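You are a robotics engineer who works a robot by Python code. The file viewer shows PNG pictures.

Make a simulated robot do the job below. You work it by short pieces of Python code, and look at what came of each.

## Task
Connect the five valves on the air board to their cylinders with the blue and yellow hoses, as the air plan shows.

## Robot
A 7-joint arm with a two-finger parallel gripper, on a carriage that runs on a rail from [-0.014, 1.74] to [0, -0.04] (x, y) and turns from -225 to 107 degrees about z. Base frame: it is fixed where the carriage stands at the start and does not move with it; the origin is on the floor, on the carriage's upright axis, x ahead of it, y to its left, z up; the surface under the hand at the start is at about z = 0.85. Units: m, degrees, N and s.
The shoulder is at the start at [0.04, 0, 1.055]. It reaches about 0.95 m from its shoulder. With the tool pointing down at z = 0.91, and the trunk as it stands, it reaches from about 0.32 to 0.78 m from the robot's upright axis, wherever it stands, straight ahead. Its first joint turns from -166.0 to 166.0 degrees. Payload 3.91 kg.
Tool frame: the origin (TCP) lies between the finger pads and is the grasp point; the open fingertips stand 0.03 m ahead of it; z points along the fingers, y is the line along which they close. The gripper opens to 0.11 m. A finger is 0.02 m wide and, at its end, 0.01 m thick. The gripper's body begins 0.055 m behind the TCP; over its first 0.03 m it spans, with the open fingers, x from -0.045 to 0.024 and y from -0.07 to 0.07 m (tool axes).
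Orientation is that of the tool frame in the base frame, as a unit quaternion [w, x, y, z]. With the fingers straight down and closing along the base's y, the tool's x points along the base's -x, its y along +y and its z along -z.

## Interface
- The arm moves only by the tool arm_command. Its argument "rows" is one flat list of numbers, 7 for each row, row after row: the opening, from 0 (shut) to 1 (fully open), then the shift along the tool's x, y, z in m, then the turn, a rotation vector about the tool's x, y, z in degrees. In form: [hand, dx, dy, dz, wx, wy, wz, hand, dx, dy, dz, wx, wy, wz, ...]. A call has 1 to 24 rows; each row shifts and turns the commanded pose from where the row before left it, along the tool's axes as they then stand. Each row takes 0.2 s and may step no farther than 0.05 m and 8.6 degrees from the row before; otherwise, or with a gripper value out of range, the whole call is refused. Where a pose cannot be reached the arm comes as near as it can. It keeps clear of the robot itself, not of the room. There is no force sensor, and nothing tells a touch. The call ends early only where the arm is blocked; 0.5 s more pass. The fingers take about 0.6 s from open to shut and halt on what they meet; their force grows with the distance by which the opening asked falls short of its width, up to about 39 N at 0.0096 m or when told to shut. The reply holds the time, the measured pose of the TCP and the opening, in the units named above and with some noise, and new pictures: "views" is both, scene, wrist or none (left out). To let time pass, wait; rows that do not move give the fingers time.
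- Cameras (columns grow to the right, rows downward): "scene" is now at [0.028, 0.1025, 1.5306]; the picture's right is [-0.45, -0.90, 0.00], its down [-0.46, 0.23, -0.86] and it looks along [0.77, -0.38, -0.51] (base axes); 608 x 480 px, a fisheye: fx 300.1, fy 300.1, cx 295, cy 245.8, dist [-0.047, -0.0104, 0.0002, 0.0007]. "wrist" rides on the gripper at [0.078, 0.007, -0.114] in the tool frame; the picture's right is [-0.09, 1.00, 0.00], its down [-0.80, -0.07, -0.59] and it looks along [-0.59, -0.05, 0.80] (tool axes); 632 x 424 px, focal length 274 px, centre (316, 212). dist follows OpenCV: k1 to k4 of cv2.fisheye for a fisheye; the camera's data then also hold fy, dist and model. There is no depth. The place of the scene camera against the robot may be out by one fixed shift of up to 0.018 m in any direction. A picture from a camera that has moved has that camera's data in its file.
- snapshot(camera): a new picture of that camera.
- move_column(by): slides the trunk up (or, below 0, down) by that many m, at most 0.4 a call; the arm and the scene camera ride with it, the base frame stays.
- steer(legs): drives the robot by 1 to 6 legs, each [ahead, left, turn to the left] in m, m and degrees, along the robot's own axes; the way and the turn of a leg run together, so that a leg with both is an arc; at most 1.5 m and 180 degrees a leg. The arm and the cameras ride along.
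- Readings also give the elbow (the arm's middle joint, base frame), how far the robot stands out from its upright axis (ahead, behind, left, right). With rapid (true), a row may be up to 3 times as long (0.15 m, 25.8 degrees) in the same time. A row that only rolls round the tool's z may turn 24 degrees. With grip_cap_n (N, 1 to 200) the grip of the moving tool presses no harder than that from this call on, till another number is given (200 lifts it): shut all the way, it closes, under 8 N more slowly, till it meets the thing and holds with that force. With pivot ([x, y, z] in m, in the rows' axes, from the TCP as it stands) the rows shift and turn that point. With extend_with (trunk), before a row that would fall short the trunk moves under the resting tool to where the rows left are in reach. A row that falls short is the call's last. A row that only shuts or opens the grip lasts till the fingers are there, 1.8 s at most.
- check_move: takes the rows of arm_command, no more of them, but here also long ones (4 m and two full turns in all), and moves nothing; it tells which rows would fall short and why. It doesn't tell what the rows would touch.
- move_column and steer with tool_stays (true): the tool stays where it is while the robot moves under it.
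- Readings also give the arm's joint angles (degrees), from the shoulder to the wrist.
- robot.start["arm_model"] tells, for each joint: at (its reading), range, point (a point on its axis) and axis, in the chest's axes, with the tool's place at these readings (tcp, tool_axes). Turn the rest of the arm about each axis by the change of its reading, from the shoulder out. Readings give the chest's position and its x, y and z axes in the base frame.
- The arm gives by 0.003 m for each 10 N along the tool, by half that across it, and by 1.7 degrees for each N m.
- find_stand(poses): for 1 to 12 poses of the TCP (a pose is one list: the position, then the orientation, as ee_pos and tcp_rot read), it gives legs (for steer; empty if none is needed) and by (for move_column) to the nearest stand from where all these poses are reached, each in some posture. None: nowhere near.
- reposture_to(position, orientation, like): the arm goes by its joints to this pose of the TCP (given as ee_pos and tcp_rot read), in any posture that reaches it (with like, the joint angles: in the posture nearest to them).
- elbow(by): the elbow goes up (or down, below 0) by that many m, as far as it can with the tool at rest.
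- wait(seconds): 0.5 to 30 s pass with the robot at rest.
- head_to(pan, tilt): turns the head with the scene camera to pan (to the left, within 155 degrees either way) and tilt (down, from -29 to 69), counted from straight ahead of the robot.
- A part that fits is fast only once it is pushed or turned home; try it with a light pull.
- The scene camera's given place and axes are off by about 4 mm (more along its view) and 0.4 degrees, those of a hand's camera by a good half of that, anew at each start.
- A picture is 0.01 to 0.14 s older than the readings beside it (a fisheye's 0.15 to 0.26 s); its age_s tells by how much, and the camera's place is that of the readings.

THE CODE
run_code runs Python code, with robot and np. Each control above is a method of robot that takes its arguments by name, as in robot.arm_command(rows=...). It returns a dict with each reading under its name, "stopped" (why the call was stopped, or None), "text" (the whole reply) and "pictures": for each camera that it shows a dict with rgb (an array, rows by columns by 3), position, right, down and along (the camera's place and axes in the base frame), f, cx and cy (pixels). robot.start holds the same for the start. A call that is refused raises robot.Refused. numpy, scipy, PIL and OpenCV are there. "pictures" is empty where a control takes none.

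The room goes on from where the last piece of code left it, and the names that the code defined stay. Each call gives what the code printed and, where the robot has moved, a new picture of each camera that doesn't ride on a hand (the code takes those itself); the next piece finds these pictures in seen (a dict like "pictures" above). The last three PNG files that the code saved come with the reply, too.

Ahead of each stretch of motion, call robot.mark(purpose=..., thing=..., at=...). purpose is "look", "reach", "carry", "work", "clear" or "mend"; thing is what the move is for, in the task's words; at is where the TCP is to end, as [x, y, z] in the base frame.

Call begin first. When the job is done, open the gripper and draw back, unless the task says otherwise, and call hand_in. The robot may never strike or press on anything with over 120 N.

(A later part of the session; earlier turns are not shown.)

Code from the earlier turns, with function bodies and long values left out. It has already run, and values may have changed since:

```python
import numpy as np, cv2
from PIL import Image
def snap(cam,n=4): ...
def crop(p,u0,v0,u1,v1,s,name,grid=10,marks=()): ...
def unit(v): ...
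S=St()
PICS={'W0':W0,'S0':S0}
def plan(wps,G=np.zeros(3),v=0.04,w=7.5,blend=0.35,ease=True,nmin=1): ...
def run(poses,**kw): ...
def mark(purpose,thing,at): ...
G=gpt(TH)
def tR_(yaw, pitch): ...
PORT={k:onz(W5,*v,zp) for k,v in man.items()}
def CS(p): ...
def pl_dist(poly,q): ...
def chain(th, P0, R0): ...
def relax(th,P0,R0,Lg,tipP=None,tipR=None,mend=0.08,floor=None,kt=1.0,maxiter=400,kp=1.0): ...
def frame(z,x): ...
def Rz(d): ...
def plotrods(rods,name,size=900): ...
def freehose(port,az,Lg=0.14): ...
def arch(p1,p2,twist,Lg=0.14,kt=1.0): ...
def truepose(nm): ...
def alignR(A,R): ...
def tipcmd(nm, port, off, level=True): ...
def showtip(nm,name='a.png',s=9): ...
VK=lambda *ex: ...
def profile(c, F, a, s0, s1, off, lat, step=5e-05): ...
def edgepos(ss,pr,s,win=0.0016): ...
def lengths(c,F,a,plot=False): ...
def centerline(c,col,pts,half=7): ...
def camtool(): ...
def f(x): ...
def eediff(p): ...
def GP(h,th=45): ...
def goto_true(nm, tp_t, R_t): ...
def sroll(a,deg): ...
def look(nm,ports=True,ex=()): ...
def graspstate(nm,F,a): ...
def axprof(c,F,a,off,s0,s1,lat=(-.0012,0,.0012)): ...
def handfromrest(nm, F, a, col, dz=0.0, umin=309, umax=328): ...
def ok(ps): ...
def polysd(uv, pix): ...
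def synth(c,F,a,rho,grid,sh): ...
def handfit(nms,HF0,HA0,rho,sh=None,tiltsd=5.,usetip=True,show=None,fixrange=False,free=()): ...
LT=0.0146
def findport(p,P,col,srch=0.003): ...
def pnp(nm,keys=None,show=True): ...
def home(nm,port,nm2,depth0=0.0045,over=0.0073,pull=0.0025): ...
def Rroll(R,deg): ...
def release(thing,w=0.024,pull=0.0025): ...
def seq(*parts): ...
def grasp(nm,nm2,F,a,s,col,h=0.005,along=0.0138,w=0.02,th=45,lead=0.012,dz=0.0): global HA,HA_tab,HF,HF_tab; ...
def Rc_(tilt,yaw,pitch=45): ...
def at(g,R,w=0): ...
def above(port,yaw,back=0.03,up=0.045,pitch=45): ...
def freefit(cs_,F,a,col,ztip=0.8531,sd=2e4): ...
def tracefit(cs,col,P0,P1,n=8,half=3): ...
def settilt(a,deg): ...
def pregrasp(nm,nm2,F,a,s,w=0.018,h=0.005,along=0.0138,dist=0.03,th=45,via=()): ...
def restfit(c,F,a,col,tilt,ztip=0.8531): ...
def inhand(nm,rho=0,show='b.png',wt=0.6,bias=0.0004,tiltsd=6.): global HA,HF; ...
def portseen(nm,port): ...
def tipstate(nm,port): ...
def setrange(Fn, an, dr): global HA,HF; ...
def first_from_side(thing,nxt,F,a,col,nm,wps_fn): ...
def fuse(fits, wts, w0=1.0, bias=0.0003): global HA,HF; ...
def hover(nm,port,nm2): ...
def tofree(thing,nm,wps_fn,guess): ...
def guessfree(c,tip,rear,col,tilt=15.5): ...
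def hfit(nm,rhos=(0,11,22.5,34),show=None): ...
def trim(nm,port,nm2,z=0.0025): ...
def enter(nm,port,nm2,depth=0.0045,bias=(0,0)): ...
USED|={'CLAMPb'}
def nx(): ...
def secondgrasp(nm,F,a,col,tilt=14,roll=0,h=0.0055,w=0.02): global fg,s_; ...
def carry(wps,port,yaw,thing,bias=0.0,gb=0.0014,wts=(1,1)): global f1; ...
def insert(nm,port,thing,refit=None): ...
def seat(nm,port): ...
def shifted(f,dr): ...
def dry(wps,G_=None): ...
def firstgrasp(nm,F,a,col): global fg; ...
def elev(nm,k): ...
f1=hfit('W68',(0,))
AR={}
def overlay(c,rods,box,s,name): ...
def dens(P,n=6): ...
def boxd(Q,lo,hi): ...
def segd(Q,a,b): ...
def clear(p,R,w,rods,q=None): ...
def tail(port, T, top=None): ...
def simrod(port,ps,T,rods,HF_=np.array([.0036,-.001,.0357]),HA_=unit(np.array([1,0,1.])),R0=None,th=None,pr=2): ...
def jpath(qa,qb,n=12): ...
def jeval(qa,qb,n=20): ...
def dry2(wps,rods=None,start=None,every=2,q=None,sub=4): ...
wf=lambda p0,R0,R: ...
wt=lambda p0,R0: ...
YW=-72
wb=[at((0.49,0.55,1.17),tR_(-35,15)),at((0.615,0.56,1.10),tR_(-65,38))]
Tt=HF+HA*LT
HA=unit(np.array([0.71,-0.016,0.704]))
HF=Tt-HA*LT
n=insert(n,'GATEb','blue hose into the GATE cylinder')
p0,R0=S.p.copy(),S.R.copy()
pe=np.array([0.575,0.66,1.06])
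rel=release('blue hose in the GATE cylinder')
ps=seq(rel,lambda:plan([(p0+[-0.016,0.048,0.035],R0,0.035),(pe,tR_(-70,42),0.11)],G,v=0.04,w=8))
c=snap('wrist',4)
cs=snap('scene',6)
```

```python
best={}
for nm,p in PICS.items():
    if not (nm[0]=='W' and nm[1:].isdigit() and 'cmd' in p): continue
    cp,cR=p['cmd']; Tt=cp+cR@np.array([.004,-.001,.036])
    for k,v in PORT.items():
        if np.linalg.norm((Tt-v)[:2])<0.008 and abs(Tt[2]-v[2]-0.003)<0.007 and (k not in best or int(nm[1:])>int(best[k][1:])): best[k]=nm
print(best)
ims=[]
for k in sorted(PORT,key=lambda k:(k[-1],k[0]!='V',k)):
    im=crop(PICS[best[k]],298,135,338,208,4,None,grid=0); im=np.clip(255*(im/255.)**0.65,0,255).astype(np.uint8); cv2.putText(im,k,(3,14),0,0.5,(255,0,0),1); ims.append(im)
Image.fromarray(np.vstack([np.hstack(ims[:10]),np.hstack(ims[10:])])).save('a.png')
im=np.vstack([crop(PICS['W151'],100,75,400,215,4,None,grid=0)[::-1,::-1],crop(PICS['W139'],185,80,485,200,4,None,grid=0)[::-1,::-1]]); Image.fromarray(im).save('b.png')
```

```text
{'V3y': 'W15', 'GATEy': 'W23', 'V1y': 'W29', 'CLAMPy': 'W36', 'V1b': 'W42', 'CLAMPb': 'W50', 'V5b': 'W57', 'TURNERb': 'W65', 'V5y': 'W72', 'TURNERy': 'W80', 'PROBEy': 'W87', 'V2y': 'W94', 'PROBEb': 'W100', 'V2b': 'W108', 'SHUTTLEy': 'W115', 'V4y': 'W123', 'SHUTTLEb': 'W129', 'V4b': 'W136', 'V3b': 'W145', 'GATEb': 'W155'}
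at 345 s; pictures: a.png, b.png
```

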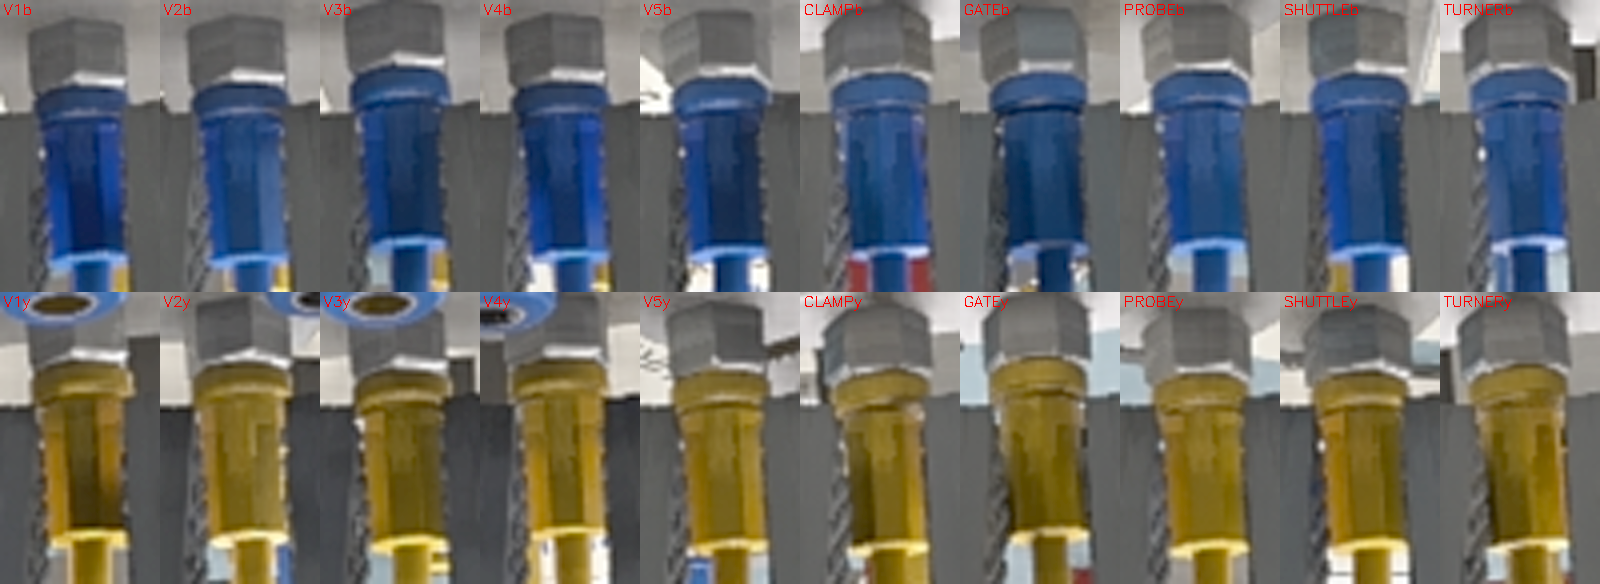

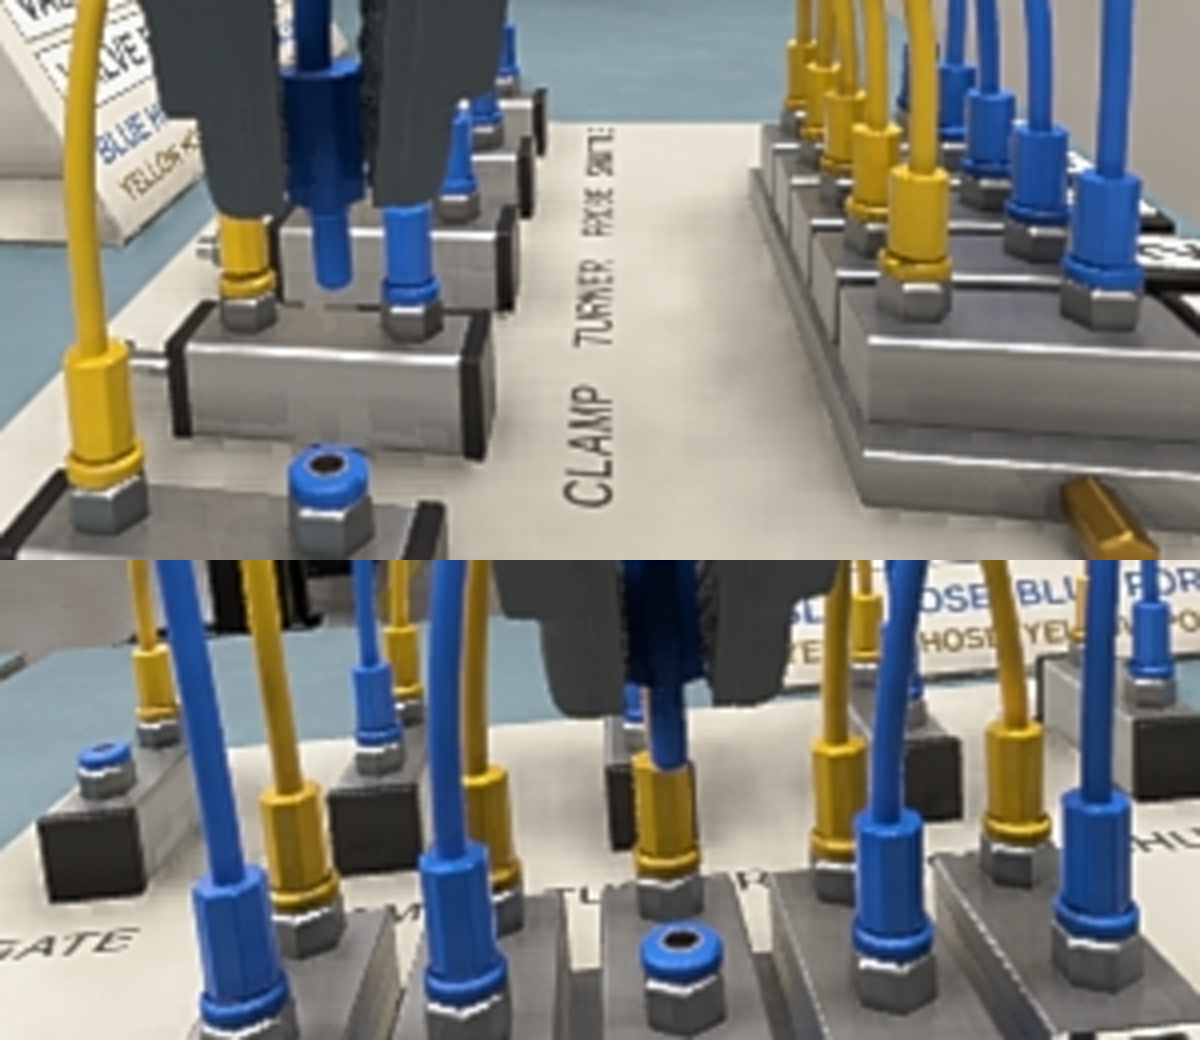

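Request:
hand_in()

```text
Handed in.
```

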